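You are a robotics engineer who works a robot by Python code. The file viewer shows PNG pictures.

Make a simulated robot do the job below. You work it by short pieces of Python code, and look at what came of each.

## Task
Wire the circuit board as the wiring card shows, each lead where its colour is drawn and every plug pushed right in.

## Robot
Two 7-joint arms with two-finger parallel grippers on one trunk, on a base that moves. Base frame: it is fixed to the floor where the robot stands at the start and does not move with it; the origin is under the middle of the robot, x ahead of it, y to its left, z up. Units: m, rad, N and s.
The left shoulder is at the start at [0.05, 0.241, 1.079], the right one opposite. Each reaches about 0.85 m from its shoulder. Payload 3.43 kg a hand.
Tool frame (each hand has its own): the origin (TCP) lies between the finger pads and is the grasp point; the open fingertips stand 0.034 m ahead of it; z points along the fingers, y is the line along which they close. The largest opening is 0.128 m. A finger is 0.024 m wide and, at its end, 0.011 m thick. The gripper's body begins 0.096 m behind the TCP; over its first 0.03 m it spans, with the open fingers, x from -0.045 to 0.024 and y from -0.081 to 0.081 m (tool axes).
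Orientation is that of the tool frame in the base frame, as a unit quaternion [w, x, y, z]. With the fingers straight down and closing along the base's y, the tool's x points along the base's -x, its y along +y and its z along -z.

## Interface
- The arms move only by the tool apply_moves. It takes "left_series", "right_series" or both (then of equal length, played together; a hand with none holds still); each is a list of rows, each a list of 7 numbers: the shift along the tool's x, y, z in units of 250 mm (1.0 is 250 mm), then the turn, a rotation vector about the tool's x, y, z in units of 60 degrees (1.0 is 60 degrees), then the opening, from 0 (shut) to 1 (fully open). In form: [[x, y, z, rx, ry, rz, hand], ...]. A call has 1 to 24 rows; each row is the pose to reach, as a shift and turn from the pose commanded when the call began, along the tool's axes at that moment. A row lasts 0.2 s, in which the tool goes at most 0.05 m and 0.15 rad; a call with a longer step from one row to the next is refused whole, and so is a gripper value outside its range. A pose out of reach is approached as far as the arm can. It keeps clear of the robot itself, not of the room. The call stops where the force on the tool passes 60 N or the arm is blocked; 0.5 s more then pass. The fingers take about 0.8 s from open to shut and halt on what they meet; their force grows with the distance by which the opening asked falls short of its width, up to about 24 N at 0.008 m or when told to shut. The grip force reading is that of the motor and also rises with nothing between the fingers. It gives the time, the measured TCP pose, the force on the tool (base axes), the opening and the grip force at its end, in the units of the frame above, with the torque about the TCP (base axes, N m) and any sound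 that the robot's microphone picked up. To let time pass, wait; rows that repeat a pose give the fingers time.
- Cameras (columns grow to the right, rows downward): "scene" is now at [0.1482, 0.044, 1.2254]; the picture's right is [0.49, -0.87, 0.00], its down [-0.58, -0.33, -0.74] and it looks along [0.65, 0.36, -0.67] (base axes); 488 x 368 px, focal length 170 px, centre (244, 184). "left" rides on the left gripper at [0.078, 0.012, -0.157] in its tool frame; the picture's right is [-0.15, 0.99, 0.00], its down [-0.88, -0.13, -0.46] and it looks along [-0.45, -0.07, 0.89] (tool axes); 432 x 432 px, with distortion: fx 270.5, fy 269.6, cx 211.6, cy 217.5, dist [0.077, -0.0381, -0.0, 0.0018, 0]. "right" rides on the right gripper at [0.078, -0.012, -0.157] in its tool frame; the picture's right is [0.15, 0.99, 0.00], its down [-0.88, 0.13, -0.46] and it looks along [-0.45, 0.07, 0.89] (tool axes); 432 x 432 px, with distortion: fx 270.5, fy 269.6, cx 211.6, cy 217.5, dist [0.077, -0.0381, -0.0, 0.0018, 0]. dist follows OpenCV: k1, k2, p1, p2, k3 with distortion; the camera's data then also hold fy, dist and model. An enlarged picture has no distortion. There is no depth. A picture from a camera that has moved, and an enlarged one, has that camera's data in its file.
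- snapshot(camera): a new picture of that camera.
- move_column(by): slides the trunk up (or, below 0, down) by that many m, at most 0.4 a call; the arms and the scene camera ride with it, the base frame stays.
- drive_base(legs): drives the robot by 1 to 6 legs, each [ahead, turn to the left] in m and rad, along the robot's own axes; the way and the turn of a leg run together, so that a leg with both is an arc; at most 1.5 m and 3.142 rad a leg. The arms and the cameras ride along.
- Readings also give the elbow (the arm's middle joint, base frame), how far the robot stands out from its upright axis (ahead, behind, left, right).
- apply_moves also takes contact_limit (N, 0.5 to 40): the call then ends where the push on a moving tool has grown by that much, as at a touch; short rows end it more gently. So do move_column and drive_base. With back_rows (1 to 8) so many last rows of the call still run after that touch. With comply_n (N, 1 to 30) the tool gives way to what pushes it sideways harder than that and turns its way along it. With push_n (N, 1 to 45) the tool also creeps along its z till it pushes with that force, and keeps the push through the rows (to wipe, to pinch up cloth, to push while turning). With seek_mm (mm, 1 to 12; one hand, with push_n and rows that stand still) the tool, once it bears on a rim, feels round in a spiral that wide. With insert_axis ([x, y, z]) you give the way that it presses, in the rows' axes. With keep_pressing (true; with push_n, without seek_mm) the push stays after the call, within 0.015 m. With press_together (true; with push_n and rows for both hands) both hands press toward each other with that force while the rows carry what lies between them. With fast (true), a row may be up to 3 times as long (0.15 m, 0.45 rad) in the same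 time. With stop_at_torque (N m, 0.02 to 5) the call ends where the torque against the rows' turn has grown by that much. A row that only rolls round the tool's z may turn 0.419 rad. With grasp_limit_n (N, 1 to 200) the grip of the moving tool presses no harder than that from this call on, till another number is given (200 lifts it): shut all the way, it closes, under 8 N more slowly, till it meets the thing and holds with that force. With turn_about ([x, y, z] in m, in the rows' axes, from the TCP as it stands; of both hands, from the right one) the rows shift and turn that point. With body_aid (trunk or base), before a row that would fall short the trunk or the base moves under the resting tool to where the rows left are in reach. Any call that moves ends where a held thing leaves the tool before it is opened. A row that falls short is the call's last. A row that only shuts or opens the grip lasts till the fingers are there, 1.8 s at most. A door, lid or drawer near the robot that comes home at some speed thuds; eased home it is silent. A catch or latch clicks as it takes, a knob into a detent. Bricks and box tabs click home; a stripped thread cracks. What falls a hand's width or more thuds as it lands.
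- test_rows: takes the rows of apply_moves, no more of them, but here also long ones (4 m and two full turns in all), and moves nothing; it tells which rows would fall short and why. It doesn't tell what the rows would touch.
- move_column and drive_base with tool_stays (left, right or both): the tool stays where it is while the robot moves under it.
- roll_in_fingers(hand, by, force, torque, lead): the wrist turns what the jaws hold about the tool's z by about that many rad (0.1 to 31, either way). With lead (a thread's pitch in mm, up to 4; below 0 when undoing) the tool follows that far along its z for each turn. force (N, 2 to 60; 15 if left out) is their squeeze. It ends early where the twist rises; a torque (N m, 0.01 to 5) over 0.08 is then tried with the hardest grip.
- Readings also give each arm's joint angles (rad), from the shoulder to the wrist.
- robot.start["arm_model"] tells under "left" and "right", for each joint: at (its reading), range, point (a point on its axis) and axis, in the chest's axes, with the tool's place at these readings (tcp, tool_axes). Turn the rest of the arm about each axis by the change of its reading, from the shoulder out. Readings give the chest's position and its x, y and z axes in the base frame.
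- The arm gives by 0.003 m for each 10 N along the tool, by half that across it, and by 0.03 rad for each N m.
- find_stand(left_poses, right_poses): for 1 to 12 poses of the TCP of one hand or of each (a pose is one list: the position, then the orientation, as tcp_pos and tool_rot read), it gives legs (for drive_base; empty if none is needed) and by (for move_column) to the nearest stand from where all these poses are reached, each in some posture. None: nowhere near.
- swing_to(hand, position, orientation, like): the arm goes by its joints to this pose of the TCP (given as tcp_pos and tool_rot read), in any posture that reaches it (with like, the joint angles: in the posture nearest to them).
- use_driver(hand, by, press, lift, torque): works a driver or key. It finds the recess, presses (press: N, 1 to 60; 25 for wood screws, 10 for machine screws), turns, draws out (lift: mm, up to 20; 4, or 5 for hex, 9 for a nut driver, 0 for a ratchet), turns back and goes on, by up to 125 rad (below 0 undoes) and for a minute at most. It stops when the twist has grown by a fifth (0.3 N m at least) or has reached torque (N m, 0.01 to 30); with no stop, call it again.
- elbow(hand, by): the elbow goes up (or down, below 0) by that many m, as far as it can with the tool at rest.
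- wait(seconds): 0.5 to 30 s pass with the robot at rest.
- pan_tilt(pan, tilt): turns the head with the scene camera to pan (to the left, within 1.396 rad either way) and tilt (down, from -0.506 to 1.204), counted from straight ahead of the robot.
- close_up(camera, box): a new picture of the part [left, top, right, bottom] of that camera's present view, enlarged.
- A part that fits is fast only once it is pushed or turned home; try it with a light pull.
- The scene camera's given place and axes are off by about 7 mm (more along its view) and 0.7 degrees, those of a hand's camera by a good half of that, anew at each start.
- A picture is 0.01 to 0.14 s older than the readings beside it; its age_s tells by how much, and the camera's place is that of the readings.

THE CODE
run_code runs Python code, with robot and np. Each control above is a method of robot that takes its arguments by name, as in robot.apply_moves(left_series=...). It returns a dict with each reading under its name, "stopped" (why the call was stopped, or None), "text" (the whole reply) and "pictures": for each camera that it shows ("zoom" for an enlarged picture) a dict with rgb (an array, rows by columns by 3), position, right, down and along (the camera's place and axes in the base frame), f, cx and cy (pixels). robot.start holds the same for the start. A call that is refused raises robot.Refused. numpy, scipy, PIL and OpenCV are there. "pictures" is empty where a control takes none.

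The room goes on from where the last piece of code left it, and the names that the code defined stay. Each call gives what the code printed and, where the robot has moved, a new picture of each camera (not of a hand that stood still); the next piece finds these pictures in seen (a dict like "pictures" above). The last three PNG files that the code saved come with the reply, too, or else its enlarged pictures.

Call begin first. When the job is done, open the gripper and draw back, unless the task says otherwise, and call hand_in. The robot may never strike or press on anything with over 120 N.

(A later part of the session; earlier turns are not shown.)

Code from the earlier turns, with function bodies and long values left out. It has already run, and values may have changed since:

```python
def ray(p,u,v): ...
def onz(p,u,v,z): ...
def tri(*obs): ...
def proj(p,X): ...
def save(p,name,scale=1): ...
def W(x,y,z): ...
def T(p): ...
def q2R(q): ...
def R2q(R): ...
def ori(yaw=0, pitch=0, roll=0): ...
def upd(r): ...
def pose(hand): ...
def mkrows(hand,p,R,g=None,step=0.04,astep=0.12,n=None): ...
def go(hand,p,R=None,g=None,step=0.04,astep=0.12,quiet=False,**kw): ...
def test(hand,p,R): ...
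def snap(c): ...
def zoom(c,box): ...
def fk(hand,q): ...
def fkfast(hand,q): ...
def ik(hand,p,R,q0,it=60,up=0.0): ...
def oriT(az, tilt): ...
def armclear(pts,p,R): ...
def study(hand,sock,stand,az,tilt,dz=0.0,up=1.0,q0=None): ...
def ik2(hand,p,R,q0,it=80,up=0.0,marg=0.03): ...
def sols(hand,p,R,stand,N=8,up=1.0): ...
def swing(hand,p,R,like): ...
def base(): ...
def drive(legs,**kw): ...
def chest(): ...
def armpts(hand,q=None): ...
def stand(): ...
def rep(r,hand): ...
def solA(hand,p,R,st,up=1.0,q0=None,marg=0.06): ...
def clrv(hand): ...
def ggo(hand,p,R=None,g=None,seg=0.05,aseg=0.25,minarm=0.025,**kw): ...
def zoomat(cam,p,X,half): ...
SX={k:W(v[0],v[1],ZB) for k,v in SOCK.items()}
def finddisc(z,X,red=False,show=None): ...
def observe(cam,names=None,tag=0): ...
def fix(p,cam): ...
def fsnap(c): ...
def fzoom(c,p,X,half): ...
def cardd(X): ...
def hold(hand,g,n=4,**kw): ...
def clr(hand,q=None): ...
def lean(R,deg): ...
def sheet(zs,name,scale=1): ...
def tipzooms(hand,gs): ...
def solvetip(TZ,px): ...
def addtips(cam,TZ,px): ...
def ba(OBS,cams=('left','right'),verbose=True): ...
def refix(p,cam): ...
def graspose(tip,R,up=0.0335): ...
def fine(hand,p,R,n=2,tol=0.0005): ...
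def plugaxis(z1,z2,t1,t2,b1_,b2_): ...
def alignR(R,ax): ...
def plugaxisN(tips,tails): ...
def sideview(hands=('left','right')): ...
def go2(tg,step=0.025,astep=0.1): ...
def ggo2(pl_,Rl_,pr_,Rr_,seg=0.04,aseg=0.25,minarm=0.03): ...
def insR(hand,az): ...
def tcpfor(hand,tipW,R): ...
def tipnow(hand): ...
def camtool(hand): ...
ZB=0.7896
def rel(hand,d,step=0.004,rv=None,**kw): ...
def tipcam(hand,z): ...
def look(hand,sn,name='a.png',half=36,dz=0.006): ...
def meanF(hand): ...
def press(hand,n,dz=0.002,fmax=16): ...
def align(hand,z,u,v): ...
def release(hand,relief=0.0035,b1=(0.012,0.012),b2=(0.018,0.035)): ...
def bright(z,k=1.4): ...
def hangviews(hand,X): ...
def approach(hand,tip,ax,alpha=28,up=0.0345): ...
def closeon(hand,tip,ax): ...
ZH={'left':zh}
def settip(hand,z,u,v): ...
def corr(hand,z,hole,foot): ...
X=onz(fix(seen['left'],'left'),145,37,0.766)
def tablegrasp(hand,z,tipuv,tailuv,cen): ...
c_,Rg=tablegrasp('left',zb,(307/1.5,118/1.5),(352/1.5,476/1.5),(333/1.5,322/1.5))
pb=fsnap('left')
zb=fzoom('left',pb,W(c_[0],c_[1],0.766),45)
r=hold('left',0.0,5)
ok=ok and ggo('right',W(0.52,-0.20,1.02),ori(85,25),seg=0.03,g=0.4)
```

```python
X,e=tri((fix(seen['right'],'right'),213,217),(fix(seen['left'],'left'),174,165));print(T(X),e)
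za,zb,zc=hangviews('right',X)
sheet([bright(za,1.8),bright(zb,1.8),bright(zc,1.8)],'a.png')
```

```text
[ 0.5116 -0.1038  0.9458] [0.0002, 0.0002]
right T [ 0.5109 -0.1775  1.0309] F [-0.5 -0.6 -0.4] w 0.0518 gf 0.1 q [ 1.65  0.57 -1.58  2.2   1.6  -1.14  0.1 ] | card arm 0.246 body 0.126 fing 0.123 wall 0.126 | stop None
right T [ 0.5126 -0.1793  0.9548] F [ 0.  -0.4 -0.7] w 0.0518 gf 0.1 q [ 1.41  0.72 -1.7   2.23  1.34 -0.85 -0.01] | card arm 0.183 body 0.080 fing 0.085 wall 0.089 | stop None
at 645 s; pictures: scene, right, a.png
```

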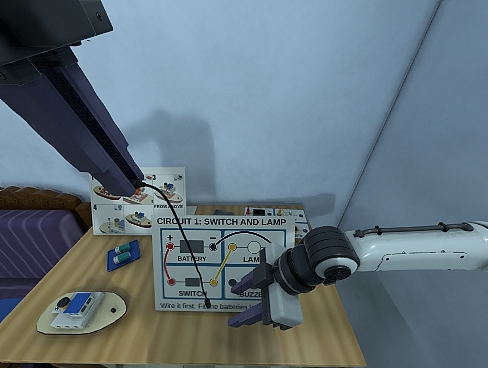

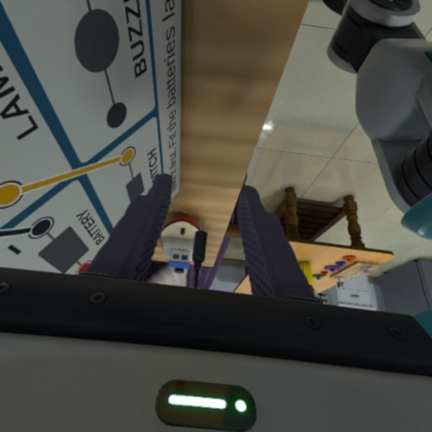

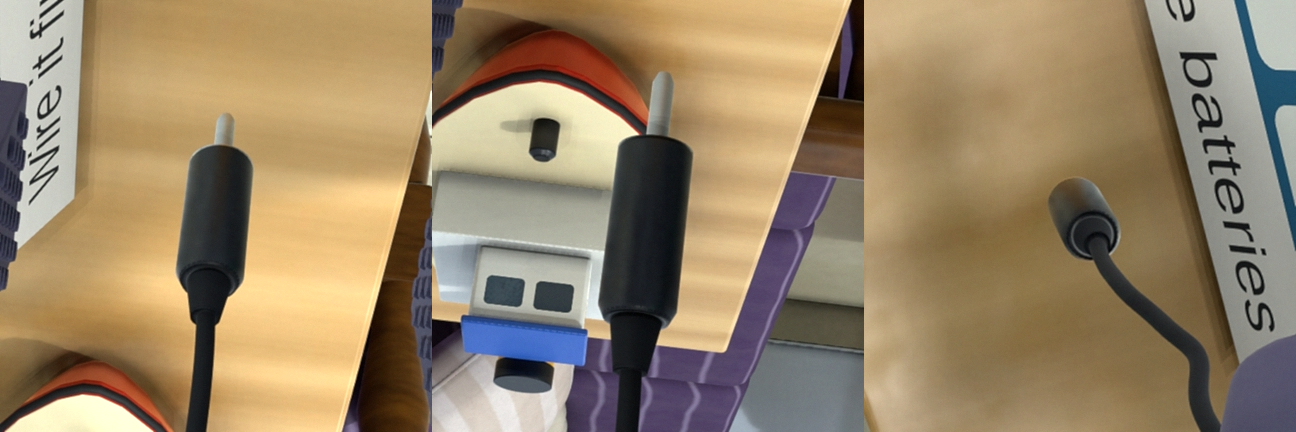

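```python
tip,ax=plugaxisN([(za,226,114),(zb,232,72.5)],[(za,205,317),(zb,198,368)])
print('top view face',proj(zc,tip-0.015*ax),'tail',proj(zc,tip-0.05*ax))
z2,z3=approach('right',tip,ax)
sheet([bright(z2,1.8),bright(z3,1.8)],'a.png',1.5)
```

```text
tip [ 0.5116 -0.1051  0.9214] [0.0, 0.0] tail [ 0.5113 -0.1043  0.9702] [0.0, 0.0] L 0.0488 ax [ 0.007  -0.0162 -0.9998]
top view face [210.2753 210.8858] tail [229.5291 247.39  ]
body clr 0.09717465678736383
right T [ 0.5112 -0.1599  0.9774] F [ 0.1  0.2 -0.2] w 0.0383 gf 0.1 q [ 1.52  0.54 -1.66  2.19  1.4  -1.03  0.13] | card arm 0.207 body 0.098 fing 0.102 wall 0.135 | stop None
right T [ 0.5106 -0.1147  0.9784] F [0.7 0.  0.5] w 0.0383 gf 0.1 q [ 1.51  0.39 -1.65  2.1   1.37 -1.04  0.21] | card arm 0.206 body 0.098 fing 0.103 wall 0.178 | stop None
pred [349.3094 132.2687] [300.4878 540.0773]
pred top [303.6413 280.8426] [343.7678 357.0817]
tip in tool [ 0.0179 -0.0007  0.0547]
at 649 s; pictures: scene, right, a.png
```

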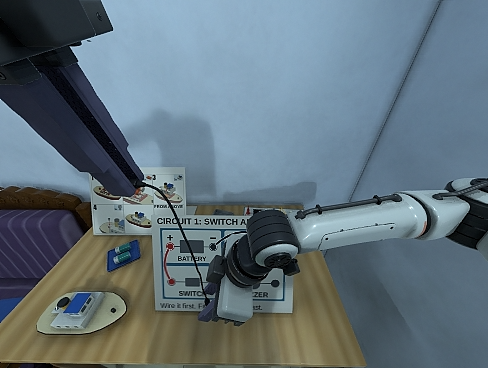

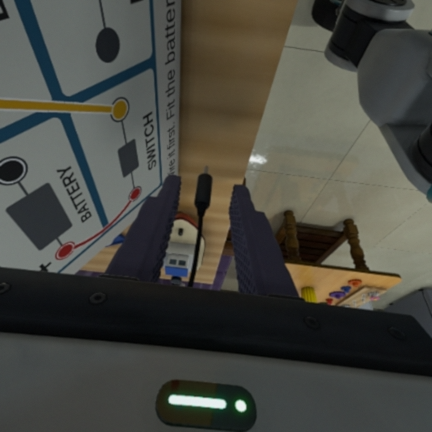

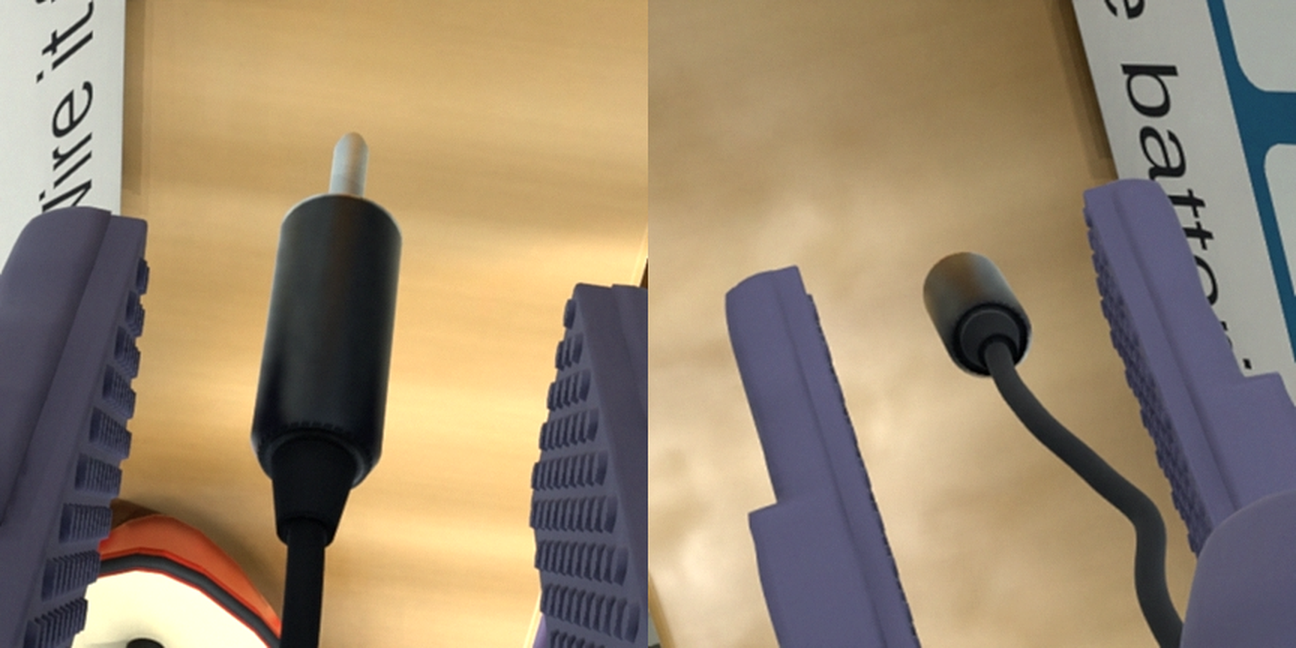

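```python
zh=closeon('right',tip,ax);ZH['right']=zh;save(bright(zh,1.8),'a.png',1.5)
ok=ggo('left',W(0.52,0.03,1.13),ori(-92,20))
ok=ok and ggo('right',W(0.515,-0.16,1.26),ori(85,12),seg=0.04)
ok=ok and ggo('left',W(0.52,-0.03,1.06),ori(-88,45))
ok=ok and ggo('left',W(0.52,-0.06,1.035),ori(-88,50))
```

```text
right T [ 0.5103 -0.1143  0.9782] F [-0.1  0.6  0.1] w 0.0164 gf 0.1 q [ 1.51  0.39 -1.65  2.1   1.37 -1.04  0.21] | card arm 0.205 body 0.098 fing 0.112 wall 0.178 | stop None
right T [ 0.5103 -0.1143  0.9782] F [ 0.  -0.1  0. ] w 0.0103 gf 24.8 q [ 1.51  0.39 -1.65  2.1   1.37 -1.04  0.21] | card arm 0.205 body 0.098 fing 0.114 wall 0.178 | stop None
{'tip': array([ 0.0179, -0.0007,  0.0547]), 'ax': array([ 0.4732, -0.0023,  0.881 ])}
pred [349.2078 132.2722] [300.3704 540.0803]
left T [0.5201 0.0294 1.1332] F [-0.3 -0.4 -0.2] w 0.0099 gf 23.9 q [ 1.93  1.22 -1.51  2.18  2.1  -1.54 -0.58] | card arm 0.323 body 0.201 fing 0.182 wall 0.809 | stop None
right T [ 0.5158 -0.1604  1.2608] F [-0.3  0.4  0.2] w 0.0103 gf 24.2 q [ 2.06  0.28 -1.26  1.69  2.11 -1.7   0.1 ] | card arm 0.381 body 0.333 fing 0.263 wall 0.211 | stop None
left T [ 0.5204 -0.0301  1.0598] F [-0.4  0.1  0.1] w 0.0099 gf 24.2 q [ 1.59  1.38 -1.61  2.29  2.1  -0.94 -0.81] | card arm 0.231 body 0.120 fing 0.148 wall 0.837 | stop None
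left T [ 0.5203 -0.0605  1.0357] F [-1.   0.4  0. ] w 0.0099 gf 24.3 q [ 1.48  1.33 -1.65  2.29  2.07 -0.78 -0.86] | card arm 0.202 body 0.102 fing 0.137 wall 0.821 | stop None
at 665 s; pictures: scene, right, left, a.png
```

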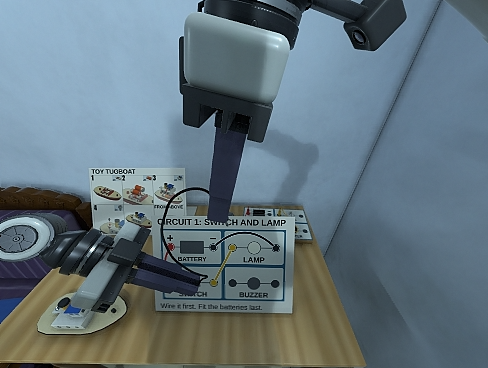

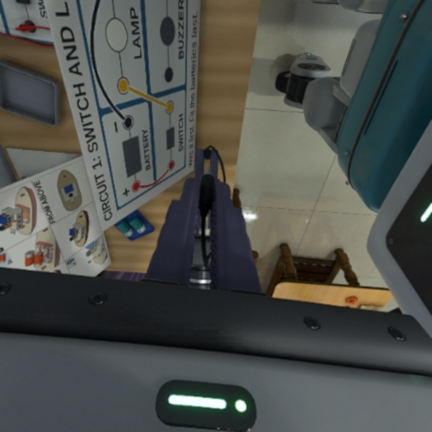

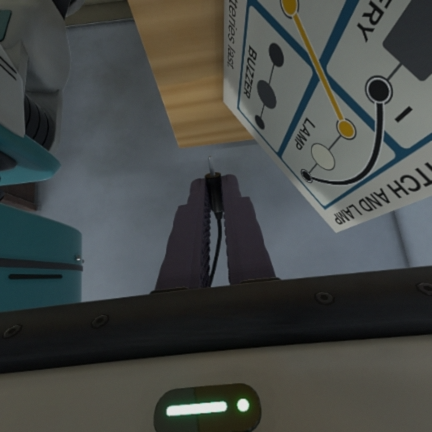

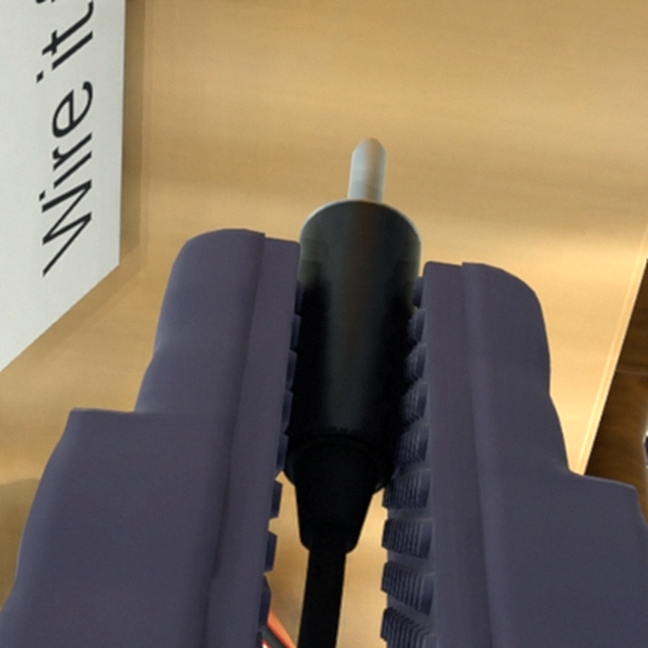

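```python
settip('right',ZH['right'],371/1.5,141/1.5)
ggo('left',W(0.52,-0.07,1.015),ori(-88,50))
hold('left',0.15,3);hold('left',0.4,3)
ggo('left',W(0.52,0.0,1.03),ori(-86,30))
upd(robot.wait(seconds=5))
```

```text
D 0.22420779934099888
left T [ 0.5181 -0.07    1.015 ] F [ 0.   0.  -0.5] w 0.0099 gf 23.6 q [ 1.47  1.28 -1.72  2.28  2.02 -0.71 -0.87] | card arm 0.188 body 0.091 fing 0.127 wall 0.810 | stop None
left T [ 0.5178 -0.0699  1.0151] F [-0.6  0.6  0.2] w 0.0189 gf 0.1 q [ 1.48  1.28 -1.72  2.28  2.01 -0.71 -0.85] | card arm 0.189 body 0.092 fing 0.123 wall 0.809 | stop None
left T [ 0.5178 -0.0699  1.0151] F [ 0.9 -0.8  1. ] w 0.0512 gf 0.0 q [ 1.48  1.28 -1.72  2.28  2.01 -0.71 -0.85] | card arm 0.189 body 0.092 fing 0.109 wall 0.808 | stop None
left T [0.5217 0.0009 1.0298] F [ 0.8 -0.3 -0.5] w 0.0512 gf 0.0 q [ 1.65  1.33 -1.65  2.31  1.87 -1.11 -0.59] | card arm 0.235 body 0.116 fing 0.113 wall 0.818 | stop None
at 676 s; pictures: scene, left
```

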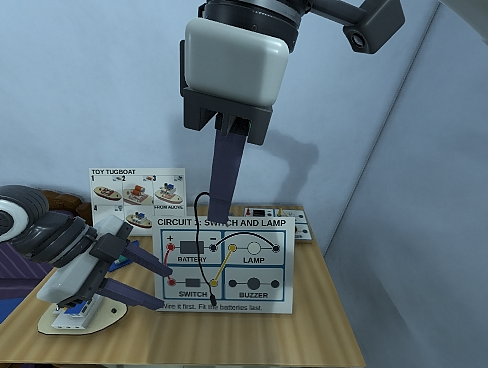

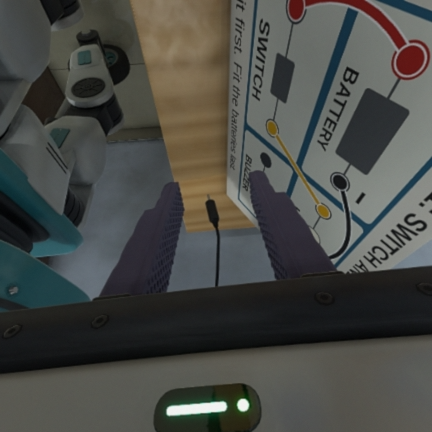

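```python
X,e=tri((fix(seen['left'],'left'),212,211),(seen['scene'],215,302));print(T(X),e)
za,zb,zc=hangviews('left',X)
sheet([bright(za,1.8),bright(zb,1.8),bright(zc,1.8)],'a.png')
```

```text
[ 0.5184 -0.1157  0.9504] [0.0007, 0.0007]
left T [ 0.5172 -0.0421  1.0356] F [ 0.1 -0.2  0. ] w 0.0512 gf 0.2 q [ 1.72  1.1  -1.67  2.32  1.79 -1.16 -0.35] | card arm 0.243 body 0.122 fing 0.118 wall 0.754 | stop None
left T [ 0.5197 -0.0396  0.9613] F [-0.1  0.4  0.4] w 0.0512 gf 0.0 q [ 1.46  1.23 -1.75  2.28  1.7  -0.85 -0.62] | card arm 0.179 body 0.075 fing 0.080 wall 0.795 | stop None
at 678 s; pictures: scene, left, a.png
```

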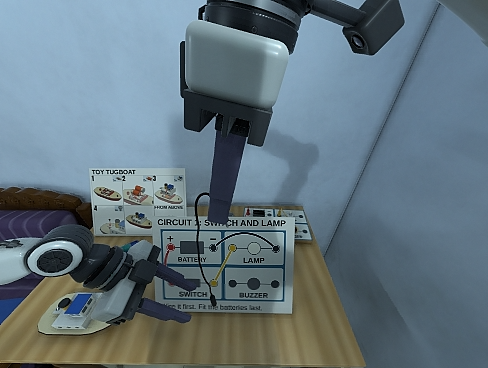

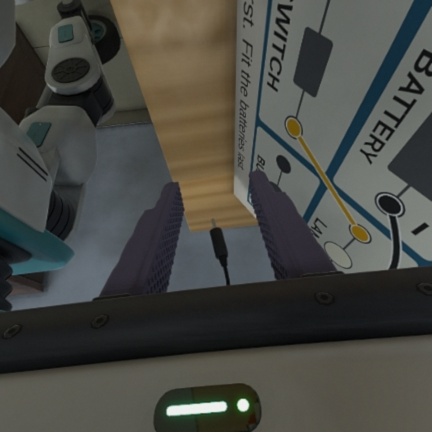

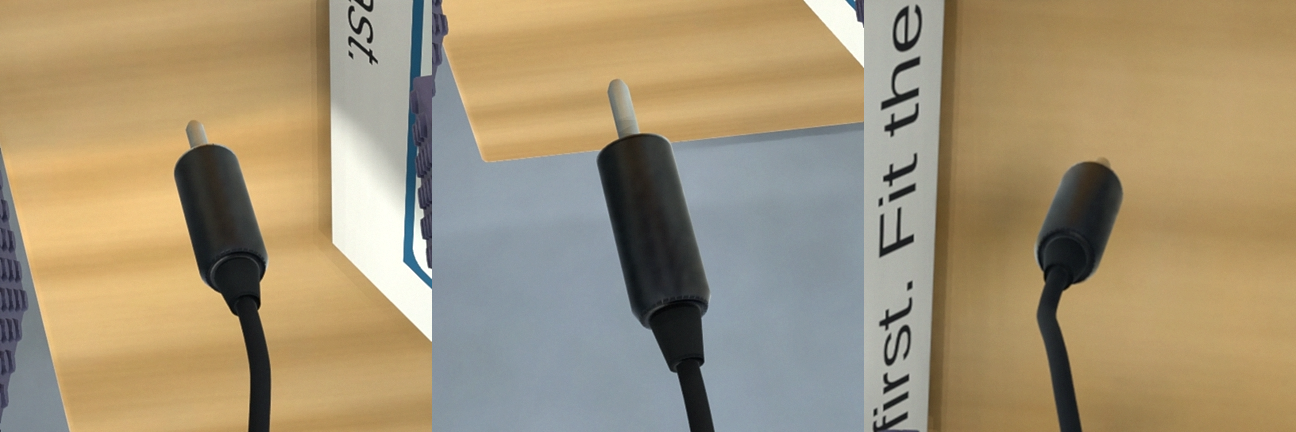

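```python
tip,ax=plugaxisN([(za,193,121.5),(zb,184,80)],[(za,245,305),(zb,255,365)])
tip,ax=plugaxisN([(za,193,121.5),(zb,184,80),(zc,239,162)],[(za,245,305),(zb,255,365),(zc,193,277)])
z2,z3=approach('left',tip,ax)
sheet([bright(z2,1.8),bright(z3,1.8)],'a.png',1.5)
```

```text
tip [ 0.5151 -0.1166  0.9254] [0.0001, 0.0001] tail [ 0.5215 -0.1126  0.9748] [0.0001, 0.0001] L 0.05 ax [-0.1278 -0.0795 -0.9886]
tip [ 0.515  -0.1164  0.9255] [0.0001, 0.0002, 0.0003] tail [ 0.5213 -0.1125  0.9749] [0.0001, 0.0003, 0.0004] L 0.0499 ax [-0.1273 -0.0777 -0.9888]
body clr 0.07148841829376766
left T [ 0.5221 -0.0559  0.979 ] F [-0.4 -0.1  0.5] w 0.0379 gf 0.1 q [ 1.56  1.1  -1.75  2.2   1.86 -0.97 -0.55] | card arm 0.171 body 0.072 fing 0.097 wall 0.771 | stop None
left T [ 0.5211 -0.1025  0.9804] F [ 0.2 -0.1  0.3] w 0.0379 gf 0.1 q [ 1.56  0.95 -1.74  2.19  1.78 -0.94 -0.38] | card arm 0.172 body 0.072 fing 0.097 wall 0.724 | stop None
pred [308.2151 130.6436] [345.2969 542.2483]
pred top [354.7218 241.6564] [284.7991 414.3748]
tip in tool [0.0162 0.0012 0.0541]
at 682 s; pictures: scene, left, a.png
```

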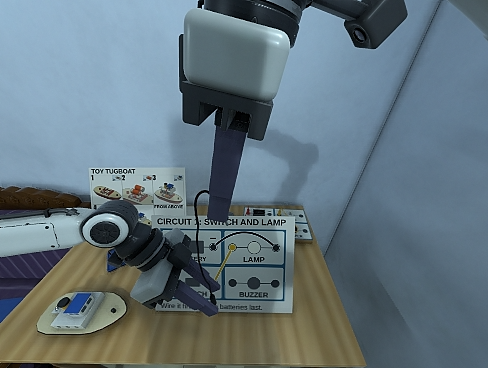

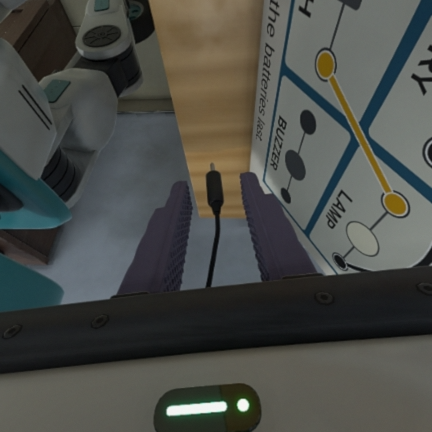

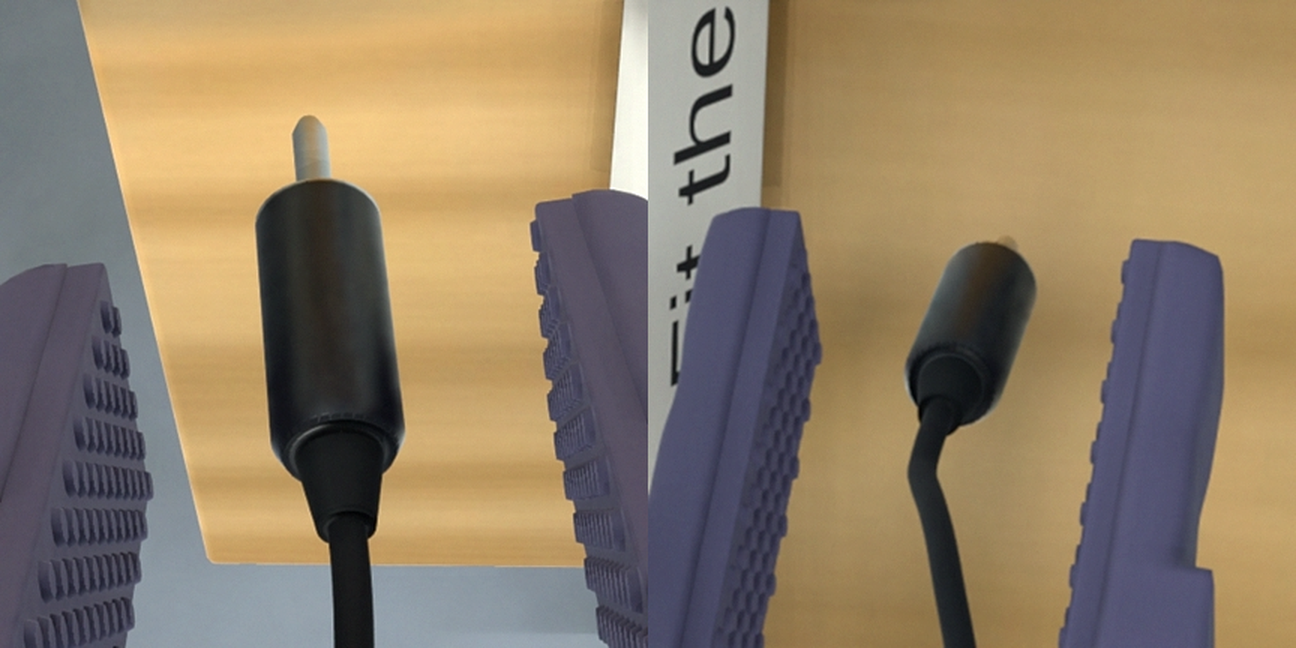

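```python
zh=closeon('left',tip,ax);ZH['left']=zh
ok=ggo('left',W(0.54,-0.04,1.10),ori(-88,30))
ok=ok and ggo2(W(0.56,-0.05,1.25),ori(-88,35),W(0.56,-0.20,1.25),ori(85,30))
SV=sideview();sheet([bright(zh,1.8)]+[bright(s_,1.3) for s_ in SV],'a.png',1.1)
```

```text
left T [ 0.5206 -0.1012  0.9796] F [-0.5  0.2  0.4] w 0.0167 gf 0.0 q [ 1.56  0.95 -1.74  2.19  1.78 -0.94 -0.38] | card arm 0.172 body 0.073 fing 0.107 wall 0.725 | stop None
left T [ 0.5206 -0.1012  0.9796] F [-0.3  0.3  0.4] w 0.0106 gf 23.5 q [ 1.56  0.95 -1.74  2.19  1.78 -0.94 -0.38] | card arm 0.172 body 0.073 fing 0.110 wall 0.725 | stop None
{'tip': array([0.0162, 0.0012, 0.0541]), 'ax': array([0.4679, 0.0035, 0.8838])}
pred [307.7252 131.029 ] [344.659  542.5189]
left T [ 0.5395 -0.0392  1.1001] F [ 0.6  0.9 -0.1] w 0.0106 gf 24.1 q [ 1.78  1.14 -1.54  2.21  2.   -1.22 -0.48] | card arm 0.275 body 0.156 fing 0.149 wall 0.778 | stop None
left T [ 0.56   -0.0492  1.2503] F [-0.2  0.8  0.1] w 0.0106 gf 23.4 q [ 2.03  0.99 -1.4   1.9   2.3  -1.44 -0.46] | card arm 0.380 body 0.287 fing 0.227 wall 0.785 | stop None
right T [ 0.5606 -0.2011  1.2482] F [ 0.2 -0.2  0.1] w 0.0104 gf 24.1 q [ 1.87  0.58 -1.18  1.84  2.04 -1.5  -0.07] | card arm 0.367 body 0.293 fing 0.225 wall 0.121 | stop None
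left tip [275. 255.] tail [216. 132.] corners [array([272., 210.]), array([216., 247.]), array([302., 146.]), array([250., 182.])]
right tip [248. 259.] tail [255. 138.] corners [array([204., 149.]), array([268., 182.]), array([193., 212.]), array([263., 247.])]
at 691 s; pictures: scene, right, left, a.png
```

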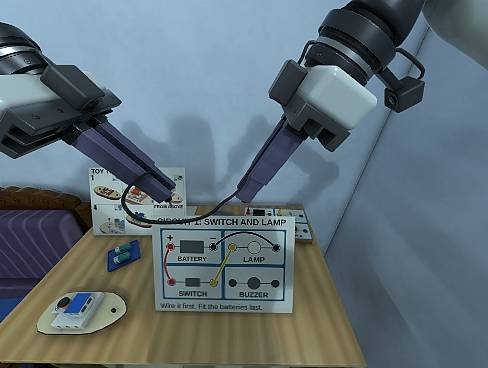

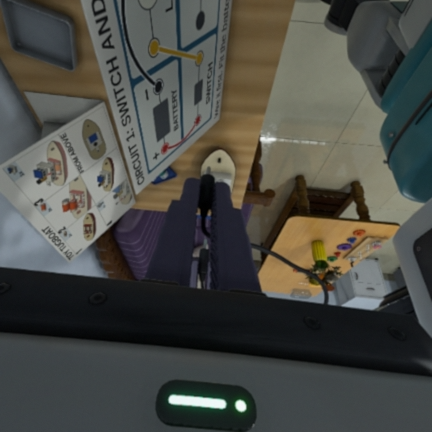

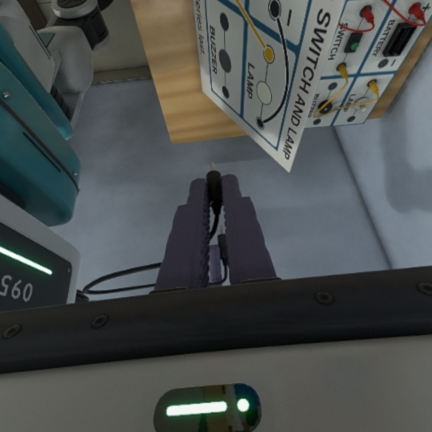

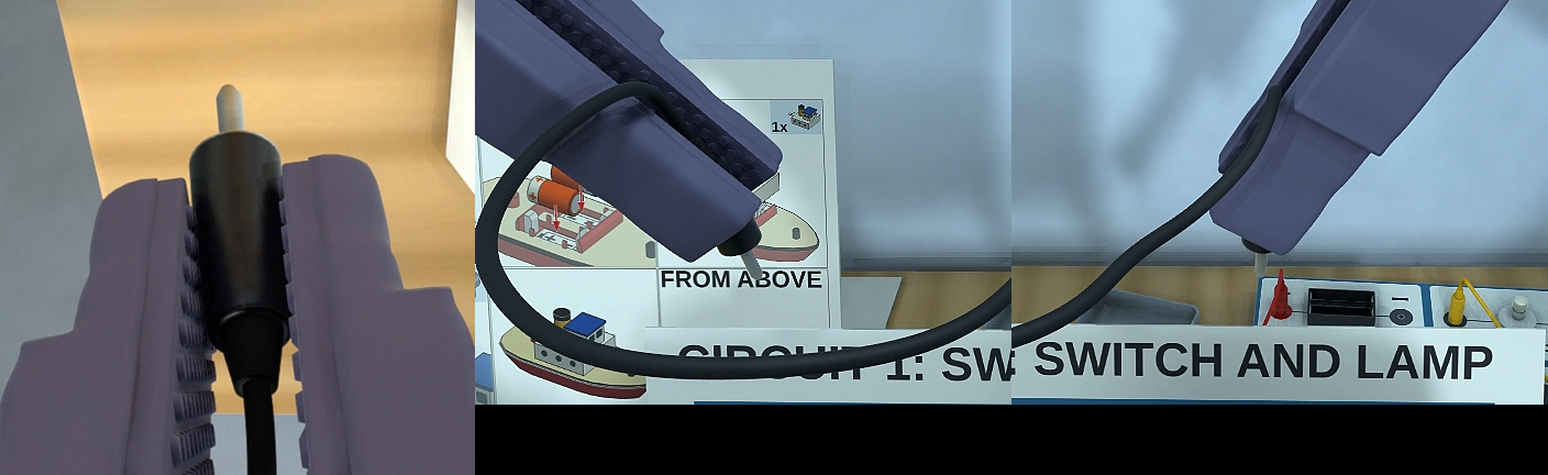

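```python
settip('left',ZH['left'],228/1.1,87/1.1)
drive([[0.135,0]]);drive([[0,np.radians(-8)]]);print(stand())
Rl=insR('left',-60);Rr=insR('right',50)
ok=ggo2(W(0.88,-0.21,1.2),Rl,W(0.88,-0.37,1.2),Rr)
ok=ok and ggo2(tcpfor('left',SX['minus']+[0,0,0.18],Rl),Rl,W(0.90,-0.44,1.08),Rr)
if ok:
    r=upd(robot.elbow(hand='left',by=0.05));rep(r,'left')
    ok=ggo2(tcpfor('left',SX['minus']+[0,0,0.045],Rl),Rl,W(0.90,-0.44,0.98),Rr,seg=0.025)
z=look('left','minus',half=60,dz=0.02)
pr=fsnap('right');save(bright(fzoom('right',pr,SX['minus']+[0,0,0.04],80)),'b.png',1.6)
```

```text
D 0.22117559718832763
base (np.float64(0.3214), np.float64(-0.1816), np.float64(0.16), 1.2279) None []
base (np.float64(0.3199), np.float64(-0.1811), np.float64(-7.92), 1.2279) None []
(np.float64(0.32108522897903247), np.float64(-0.18227212000600174), np.float64(-7.9377398302908615), np.float64(1.2279))
left T [ 0.8792 -0.2097  1.1995] F [ 0.6 -0.4 -0.3] w 0.0106 gf 23.9 q [ 2.01  0.48 -1.65  1.43  1.91 -1.26  0.06] | card arm 0.249 body 0.245 fing 0.207 wall 0.586 | stop None
right T [ 0.8816 -0.37    1.2018] F [ 0.2 -0.9 -0.9] w 0.0104 gf 23.8 q [ 1.79  0.56 -1.34  1.31  1.77 -1.48 -0.19] | card arm 0.327 body 0.248 fing 0.213 wall 0.091 | stop None
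left T [ 0.9354 -0.2986  1.0249] F [0.3 0.7 0.5] w 0.0106 gf 23.8 q [ 1.7   0.18 -1.78  1.09  1.77 -0.98 -0.01] | card arm 0.175 body 0.125 fing 0.202 wall 0.497 | stop None
right T [ 0.8994 -0.439   1.0795] F [-0.1 -0.9 -0.1] w 0.0104 gf 23.9 q [ 1.57  0.7  -1.37  1.34  1.7  -1.3  -0.38] | card arm 0.279 body 0.164 fing 0.202 wall 0.056 | stop None
left T [ 0.9355 -0.2987  1.0249] F [ 0.5 -0.2 -0.4] w 0.0106 gf 23.9 q [ 1.88  0.1  -2.14  1.09  2.17 -0.79 -0.12] | card arm 0.206 body 0.125 fing 0.202 wall 0.497 | stop None
left T [ 0.9389 -0.3     0.8873] F [-0.1 -0.1 -0.3] w 0.0106 gf 24.1 q [ 1.64  0.06 -2.19  0.99  2.08 -0.62 -0.15] | card arm 0.108 body 0.094 fing 0.236 wall 0.498 | stop None
right T [ 0.9006 -0.4407  0.9803] F [0.8 0.4 0.6] w 0.0103 gf 23.8 q [ 1.47  0.72 -1.49  1.34  1.7  -1.11 -0.44] | card arm 0.225 body 0.121 fing 0.201 wall 0.052 | stop None
pred sock [419. 322.] tip [435. 583.] foot [409. 323.] tipT [ 0.944  -0.3082  0.8352]
at 712 s; pictures: scene, right, left, a.png, b.png
```

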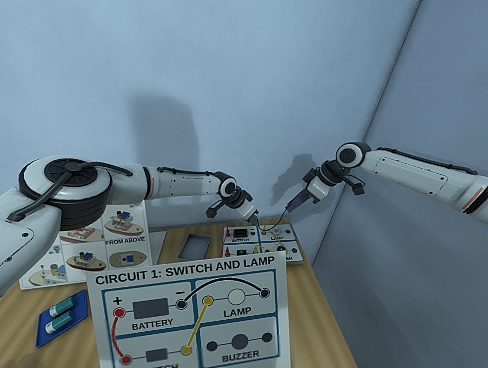

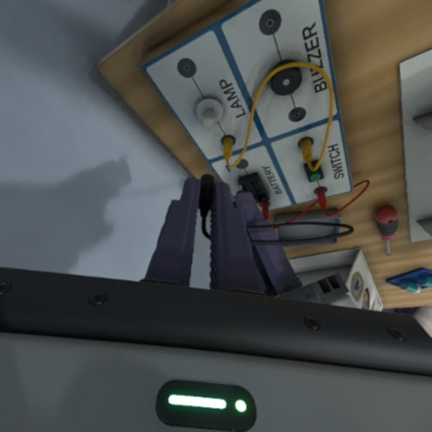

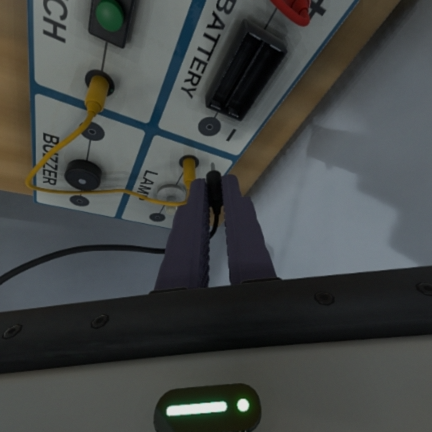

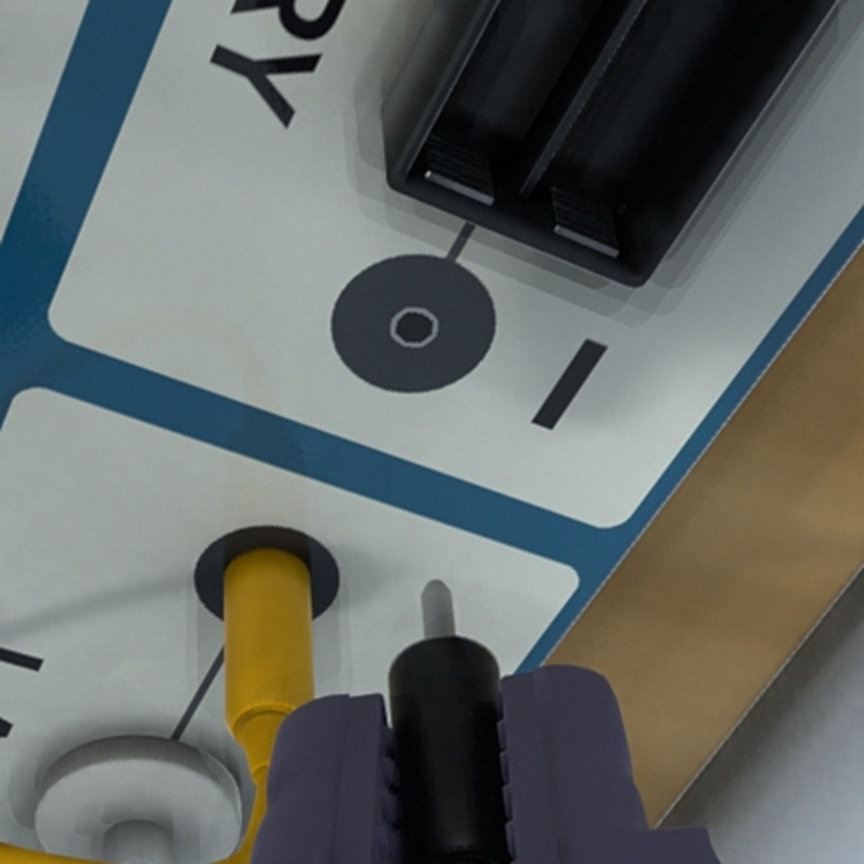

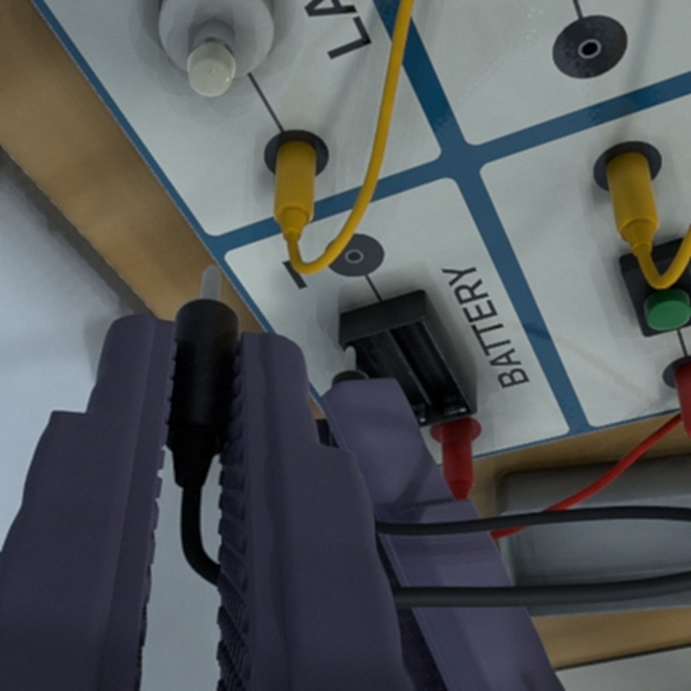

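```python
t=tipcam('left',z);sk=onz(z,414/2,327/2,ZB)
rel('left',sk+[0,0,0.006]-t,step=0.005)
z=look('left','minus')
```

```text
left T [ 0.9391 -0.3     0.8502] F [-0.4 -0.7  0.8] w 0.0106 gf 24.0 q [ 1.53  0.03 -2.18  0.9   2.05 -0.6  -0.19] | card arm 0.080 body 0.109 fing 0.257 wall 0.497 | stop None
pred sock [422. 369.] tip [412. 439.] foot [408. 394.] tipT [ 0.945  -0.3102  0.7938]
at 714 s; pictures: scene, left, a.png
```

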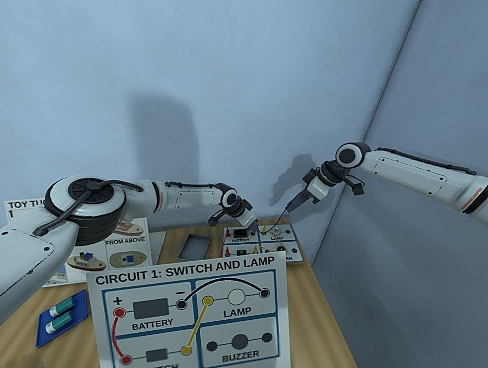

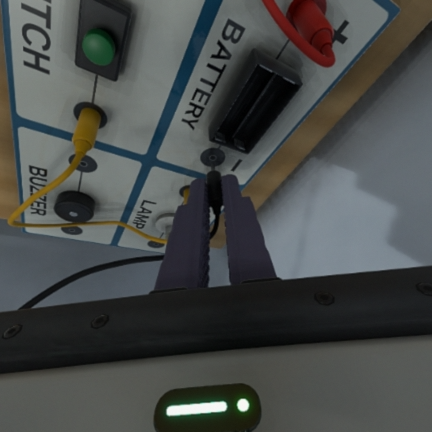

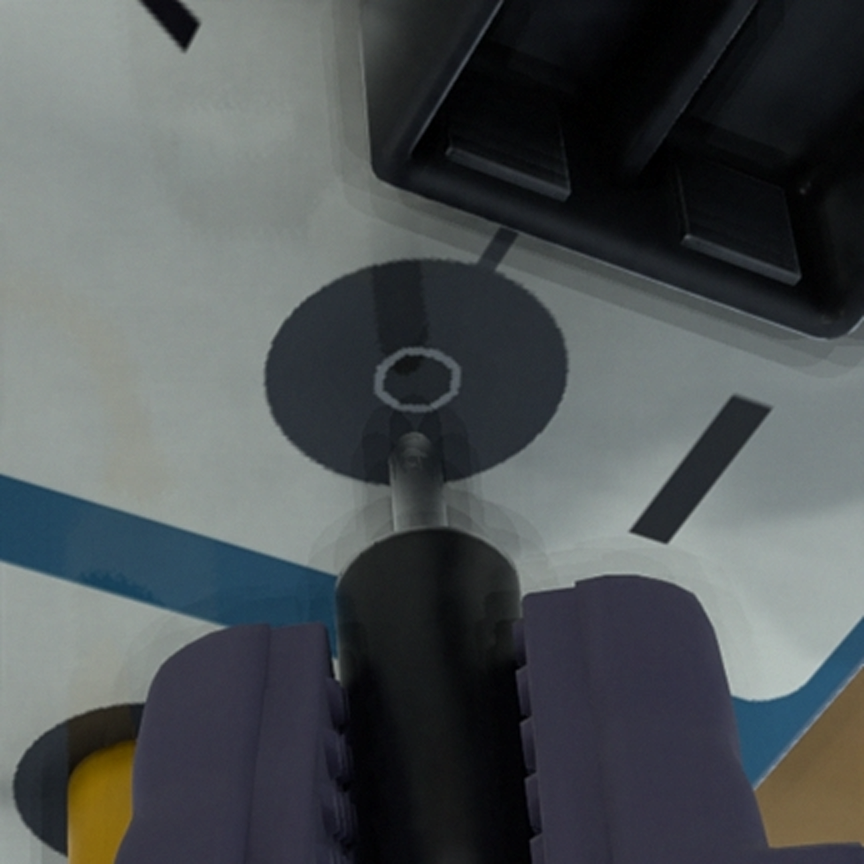

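```python
corr('left',z,(417,380),(409,401))
z=look('left','minus')
```

```text
[-0.2034  1.922   0.    ]
left T [ 0.9392 -0.2973  0.8502] F [ 0.8 -0.1 -0.5] w 0.0106 gf 24.1 q [ 1.54  0.04 -2.18  0.92  2.04 -0.59 -0.19] | card arm 0.080 body 0.109 fing 0.257 wall 0.499 | stop None
pred sock [422. 365.] tip [412. 403.] foot [409. 366.] tipT [ 0.9443 -0.3081  0.7932]
at 715 s; pictures: scene, a.png
```

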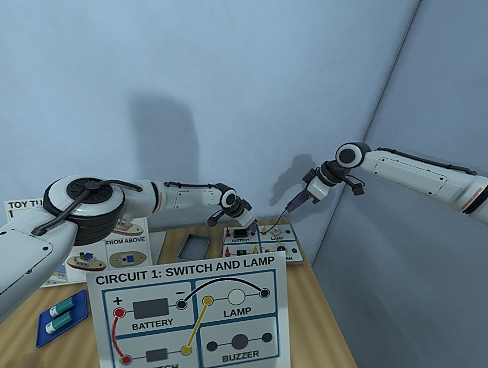

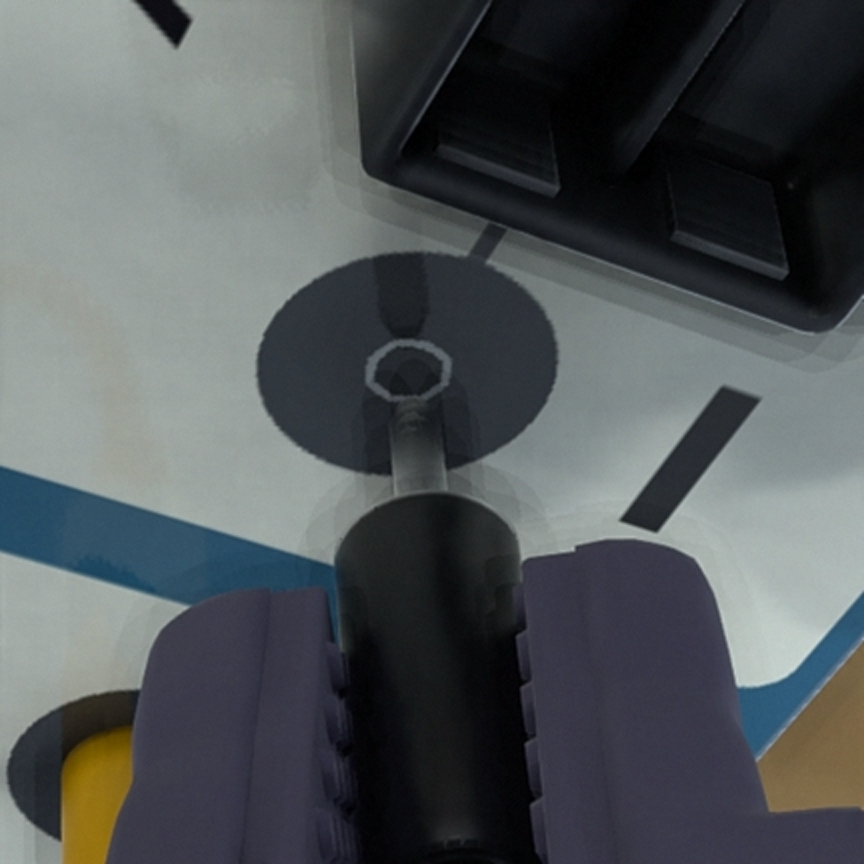

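```python
r=rel('left',[0,0,-0.007],step=0.001,contact_limit=4)
z=look('left','minus')
if not r['stopped']:
    press('left',10,dz=0.002,fmax=11)
    z=look('left','minus',name='b.png')
```

```text
left T [ 0.9394 -0.2981  0.8422] F [-0.9 -1.4  1.1] w 0.0106 gf 24.2 q [ 1.52  0.03 -2.17  0.9   2.04 -0.58 -0.2 ] | card arm 0.075 body 0.112 fing 0.260 wall 0.500 | stop None
pred sock [421. 364.] tip [412. 331.] foot [415. 355.] tipT [ 0.9443 -0.3071  0.7873]
tip depth 6.3 F [-0.4 -0.3  2.4] arm 0.073 None []
tip depth 7.7 F [ 0.  -1.4  2.6] arm 0.071 None []
tip depth 8.5 F [-0.6 -0.3  5. ] arm 0.070 None []
tip depth 8.0 F [-0.6 -0.   6.3] arm 0.069 None []
tip depth 12.6 F [-0.3 -0.9  6.4] arm 0.068 None []
tip depth 13.9 F [-2.1 -0.   5.4] arm 0.065 None ['heard: snap']
tip depth 13.5 F [-2.  -0.2  8.9] arm 0.065 None []
tip depth 13.5 F [-3.9  1.4 13.1] arm 0.066 None []
pred sock [427. 356.] tip [412. 200.] foot [426. 349.] tipT [ 0.9448 -0.3071  0.7761]
at 725 s; pictures: scene, left, a.png, b.png
```

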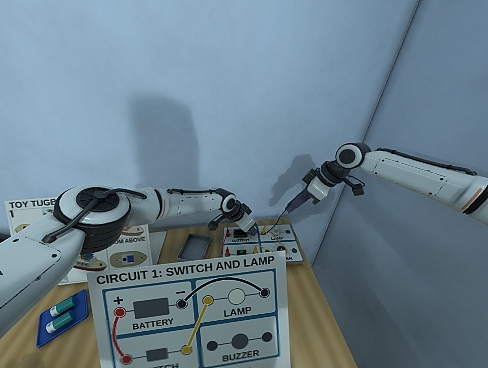

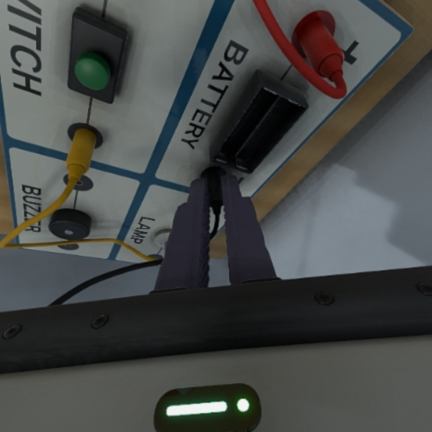

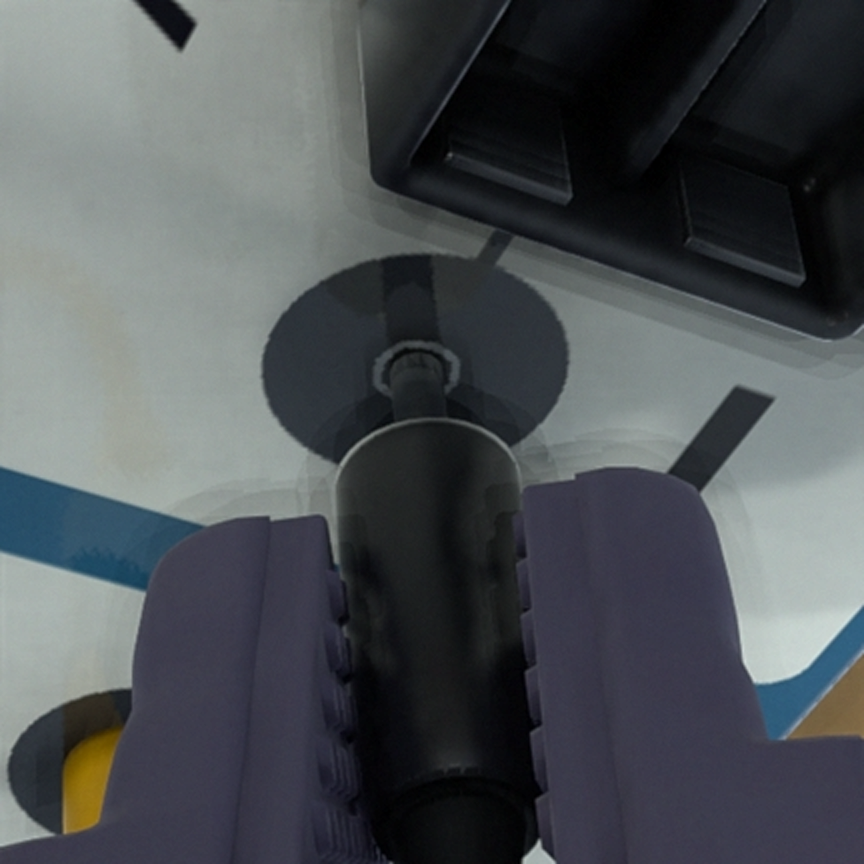

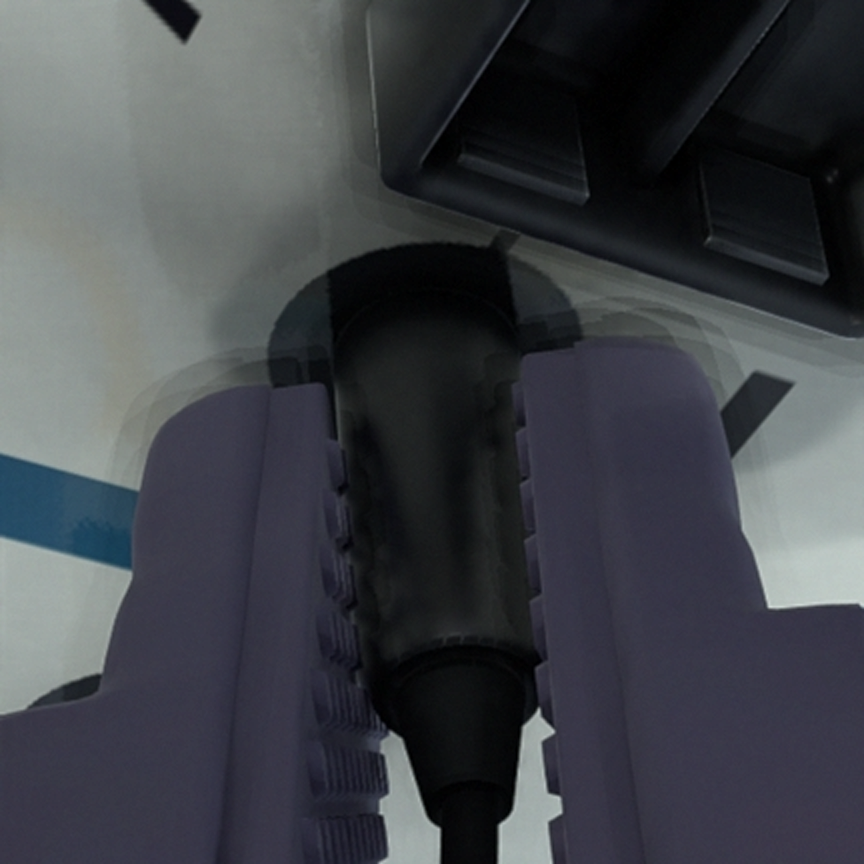

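```python
release('left',relief=0.005,b1=(0.006,0.014),b2=(0.022,0.04))
ok=ggo('left',W(0.905,-0.245,0.98),ori(-60,26),seg=0.03)
ok=ok and ggo('left',W(0.89,-0.22,1.08),ori(-70,20),seg=0.04)
ok=ok and ggo('right',tcpfor('right',SX['lampR']+[0,0,0.045],Rr),Rr,seg=0.025)
z=look('right','lampR',half=60,dz=0.02)
pl=fsnap('left');save(bright(fzoom('left',pl,SX['lampL']+W(-0.02,0,0.03),80)),'b.png',1.6)
```

```text
left T [ 0.9391 -0.2973  0.8325] F [-1.3 -1.4  4.4] w 0.0106 gf 24.4 q [ 1.48  0.03 -2.16  0.87  2.03 -0.58 -0.22] | card arm 0.066 body 0.117 fing 0.265 wall 0.500 | stop None
left T [ 0.9392 -0.2974  0.8327] F [-0.4 -0.1  0.4] w 0.0177 gf 0.1 q [ 1.48  0.02 -2.16  0.87  2.02 -0.58 -0.21] | card arm 0.066 body 0.116 fing 0.262 wall 0.498 | stop None
left T [ 0.9358 -0.2927  0.8442] F [-0.2  0.7 -0.7] w 0.0177 gf 0.0 q [ 1.53  0.06 -2.17  0.94  2.01 -0.58 -0.17] | card arm 0.076 body 0.108 fing 0.253 wall 0.504 | stop None
left T [ 0.926  -0.2737  0.8843] F [-0.2  0.2 -0.4] w 0.0177 gf 0.0 q [ 1.66  0.15 -2.2   1.14  1.98 -0.56 -0.07] | card arm 0.105 body 0.082 fing 0.224 wall 0.523 | stop None
left T [ 0.9047 -0.2449  0.98  ] F [ 0.1  0.6 -0.4] w 0.0177 gf 0.0 q [ 1.91  0.28 -2.18  1.39  2.01 -0.7   0.02] | card arm 0.165 body 0.080 fing 0.170 wall 0.546 | stop None
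left T [ 0.8893 -0.2209  1.0807] F [ 0.9  0.5 -0.1] w 0.0177 gf 0.1 q [ 2.04  0.32 -2.05  1.32  2.17 -1.06 -0.26] | card arm 0.238 body 0.145 fing 0.164 wall 0.556 | stop None
right T [ 0.9258 -0.4631  0.8925] F [ 0.4  0.1 -0.7] w 0.0103 gf 24.2 q [ 1.31  0.62 -1.47  1.07  1.71 -1.02 -0.66] | card arm 0.209 body 0.154 fing 0.260 wall 0.077 | stop None
pred sock [449. 324.] tip [431. 609.] foot [462. 340.] tipT [ 0.9329 -0.4551  0.8375]
at 742 s; pictures: scene, right, left, a.png, b.png
```

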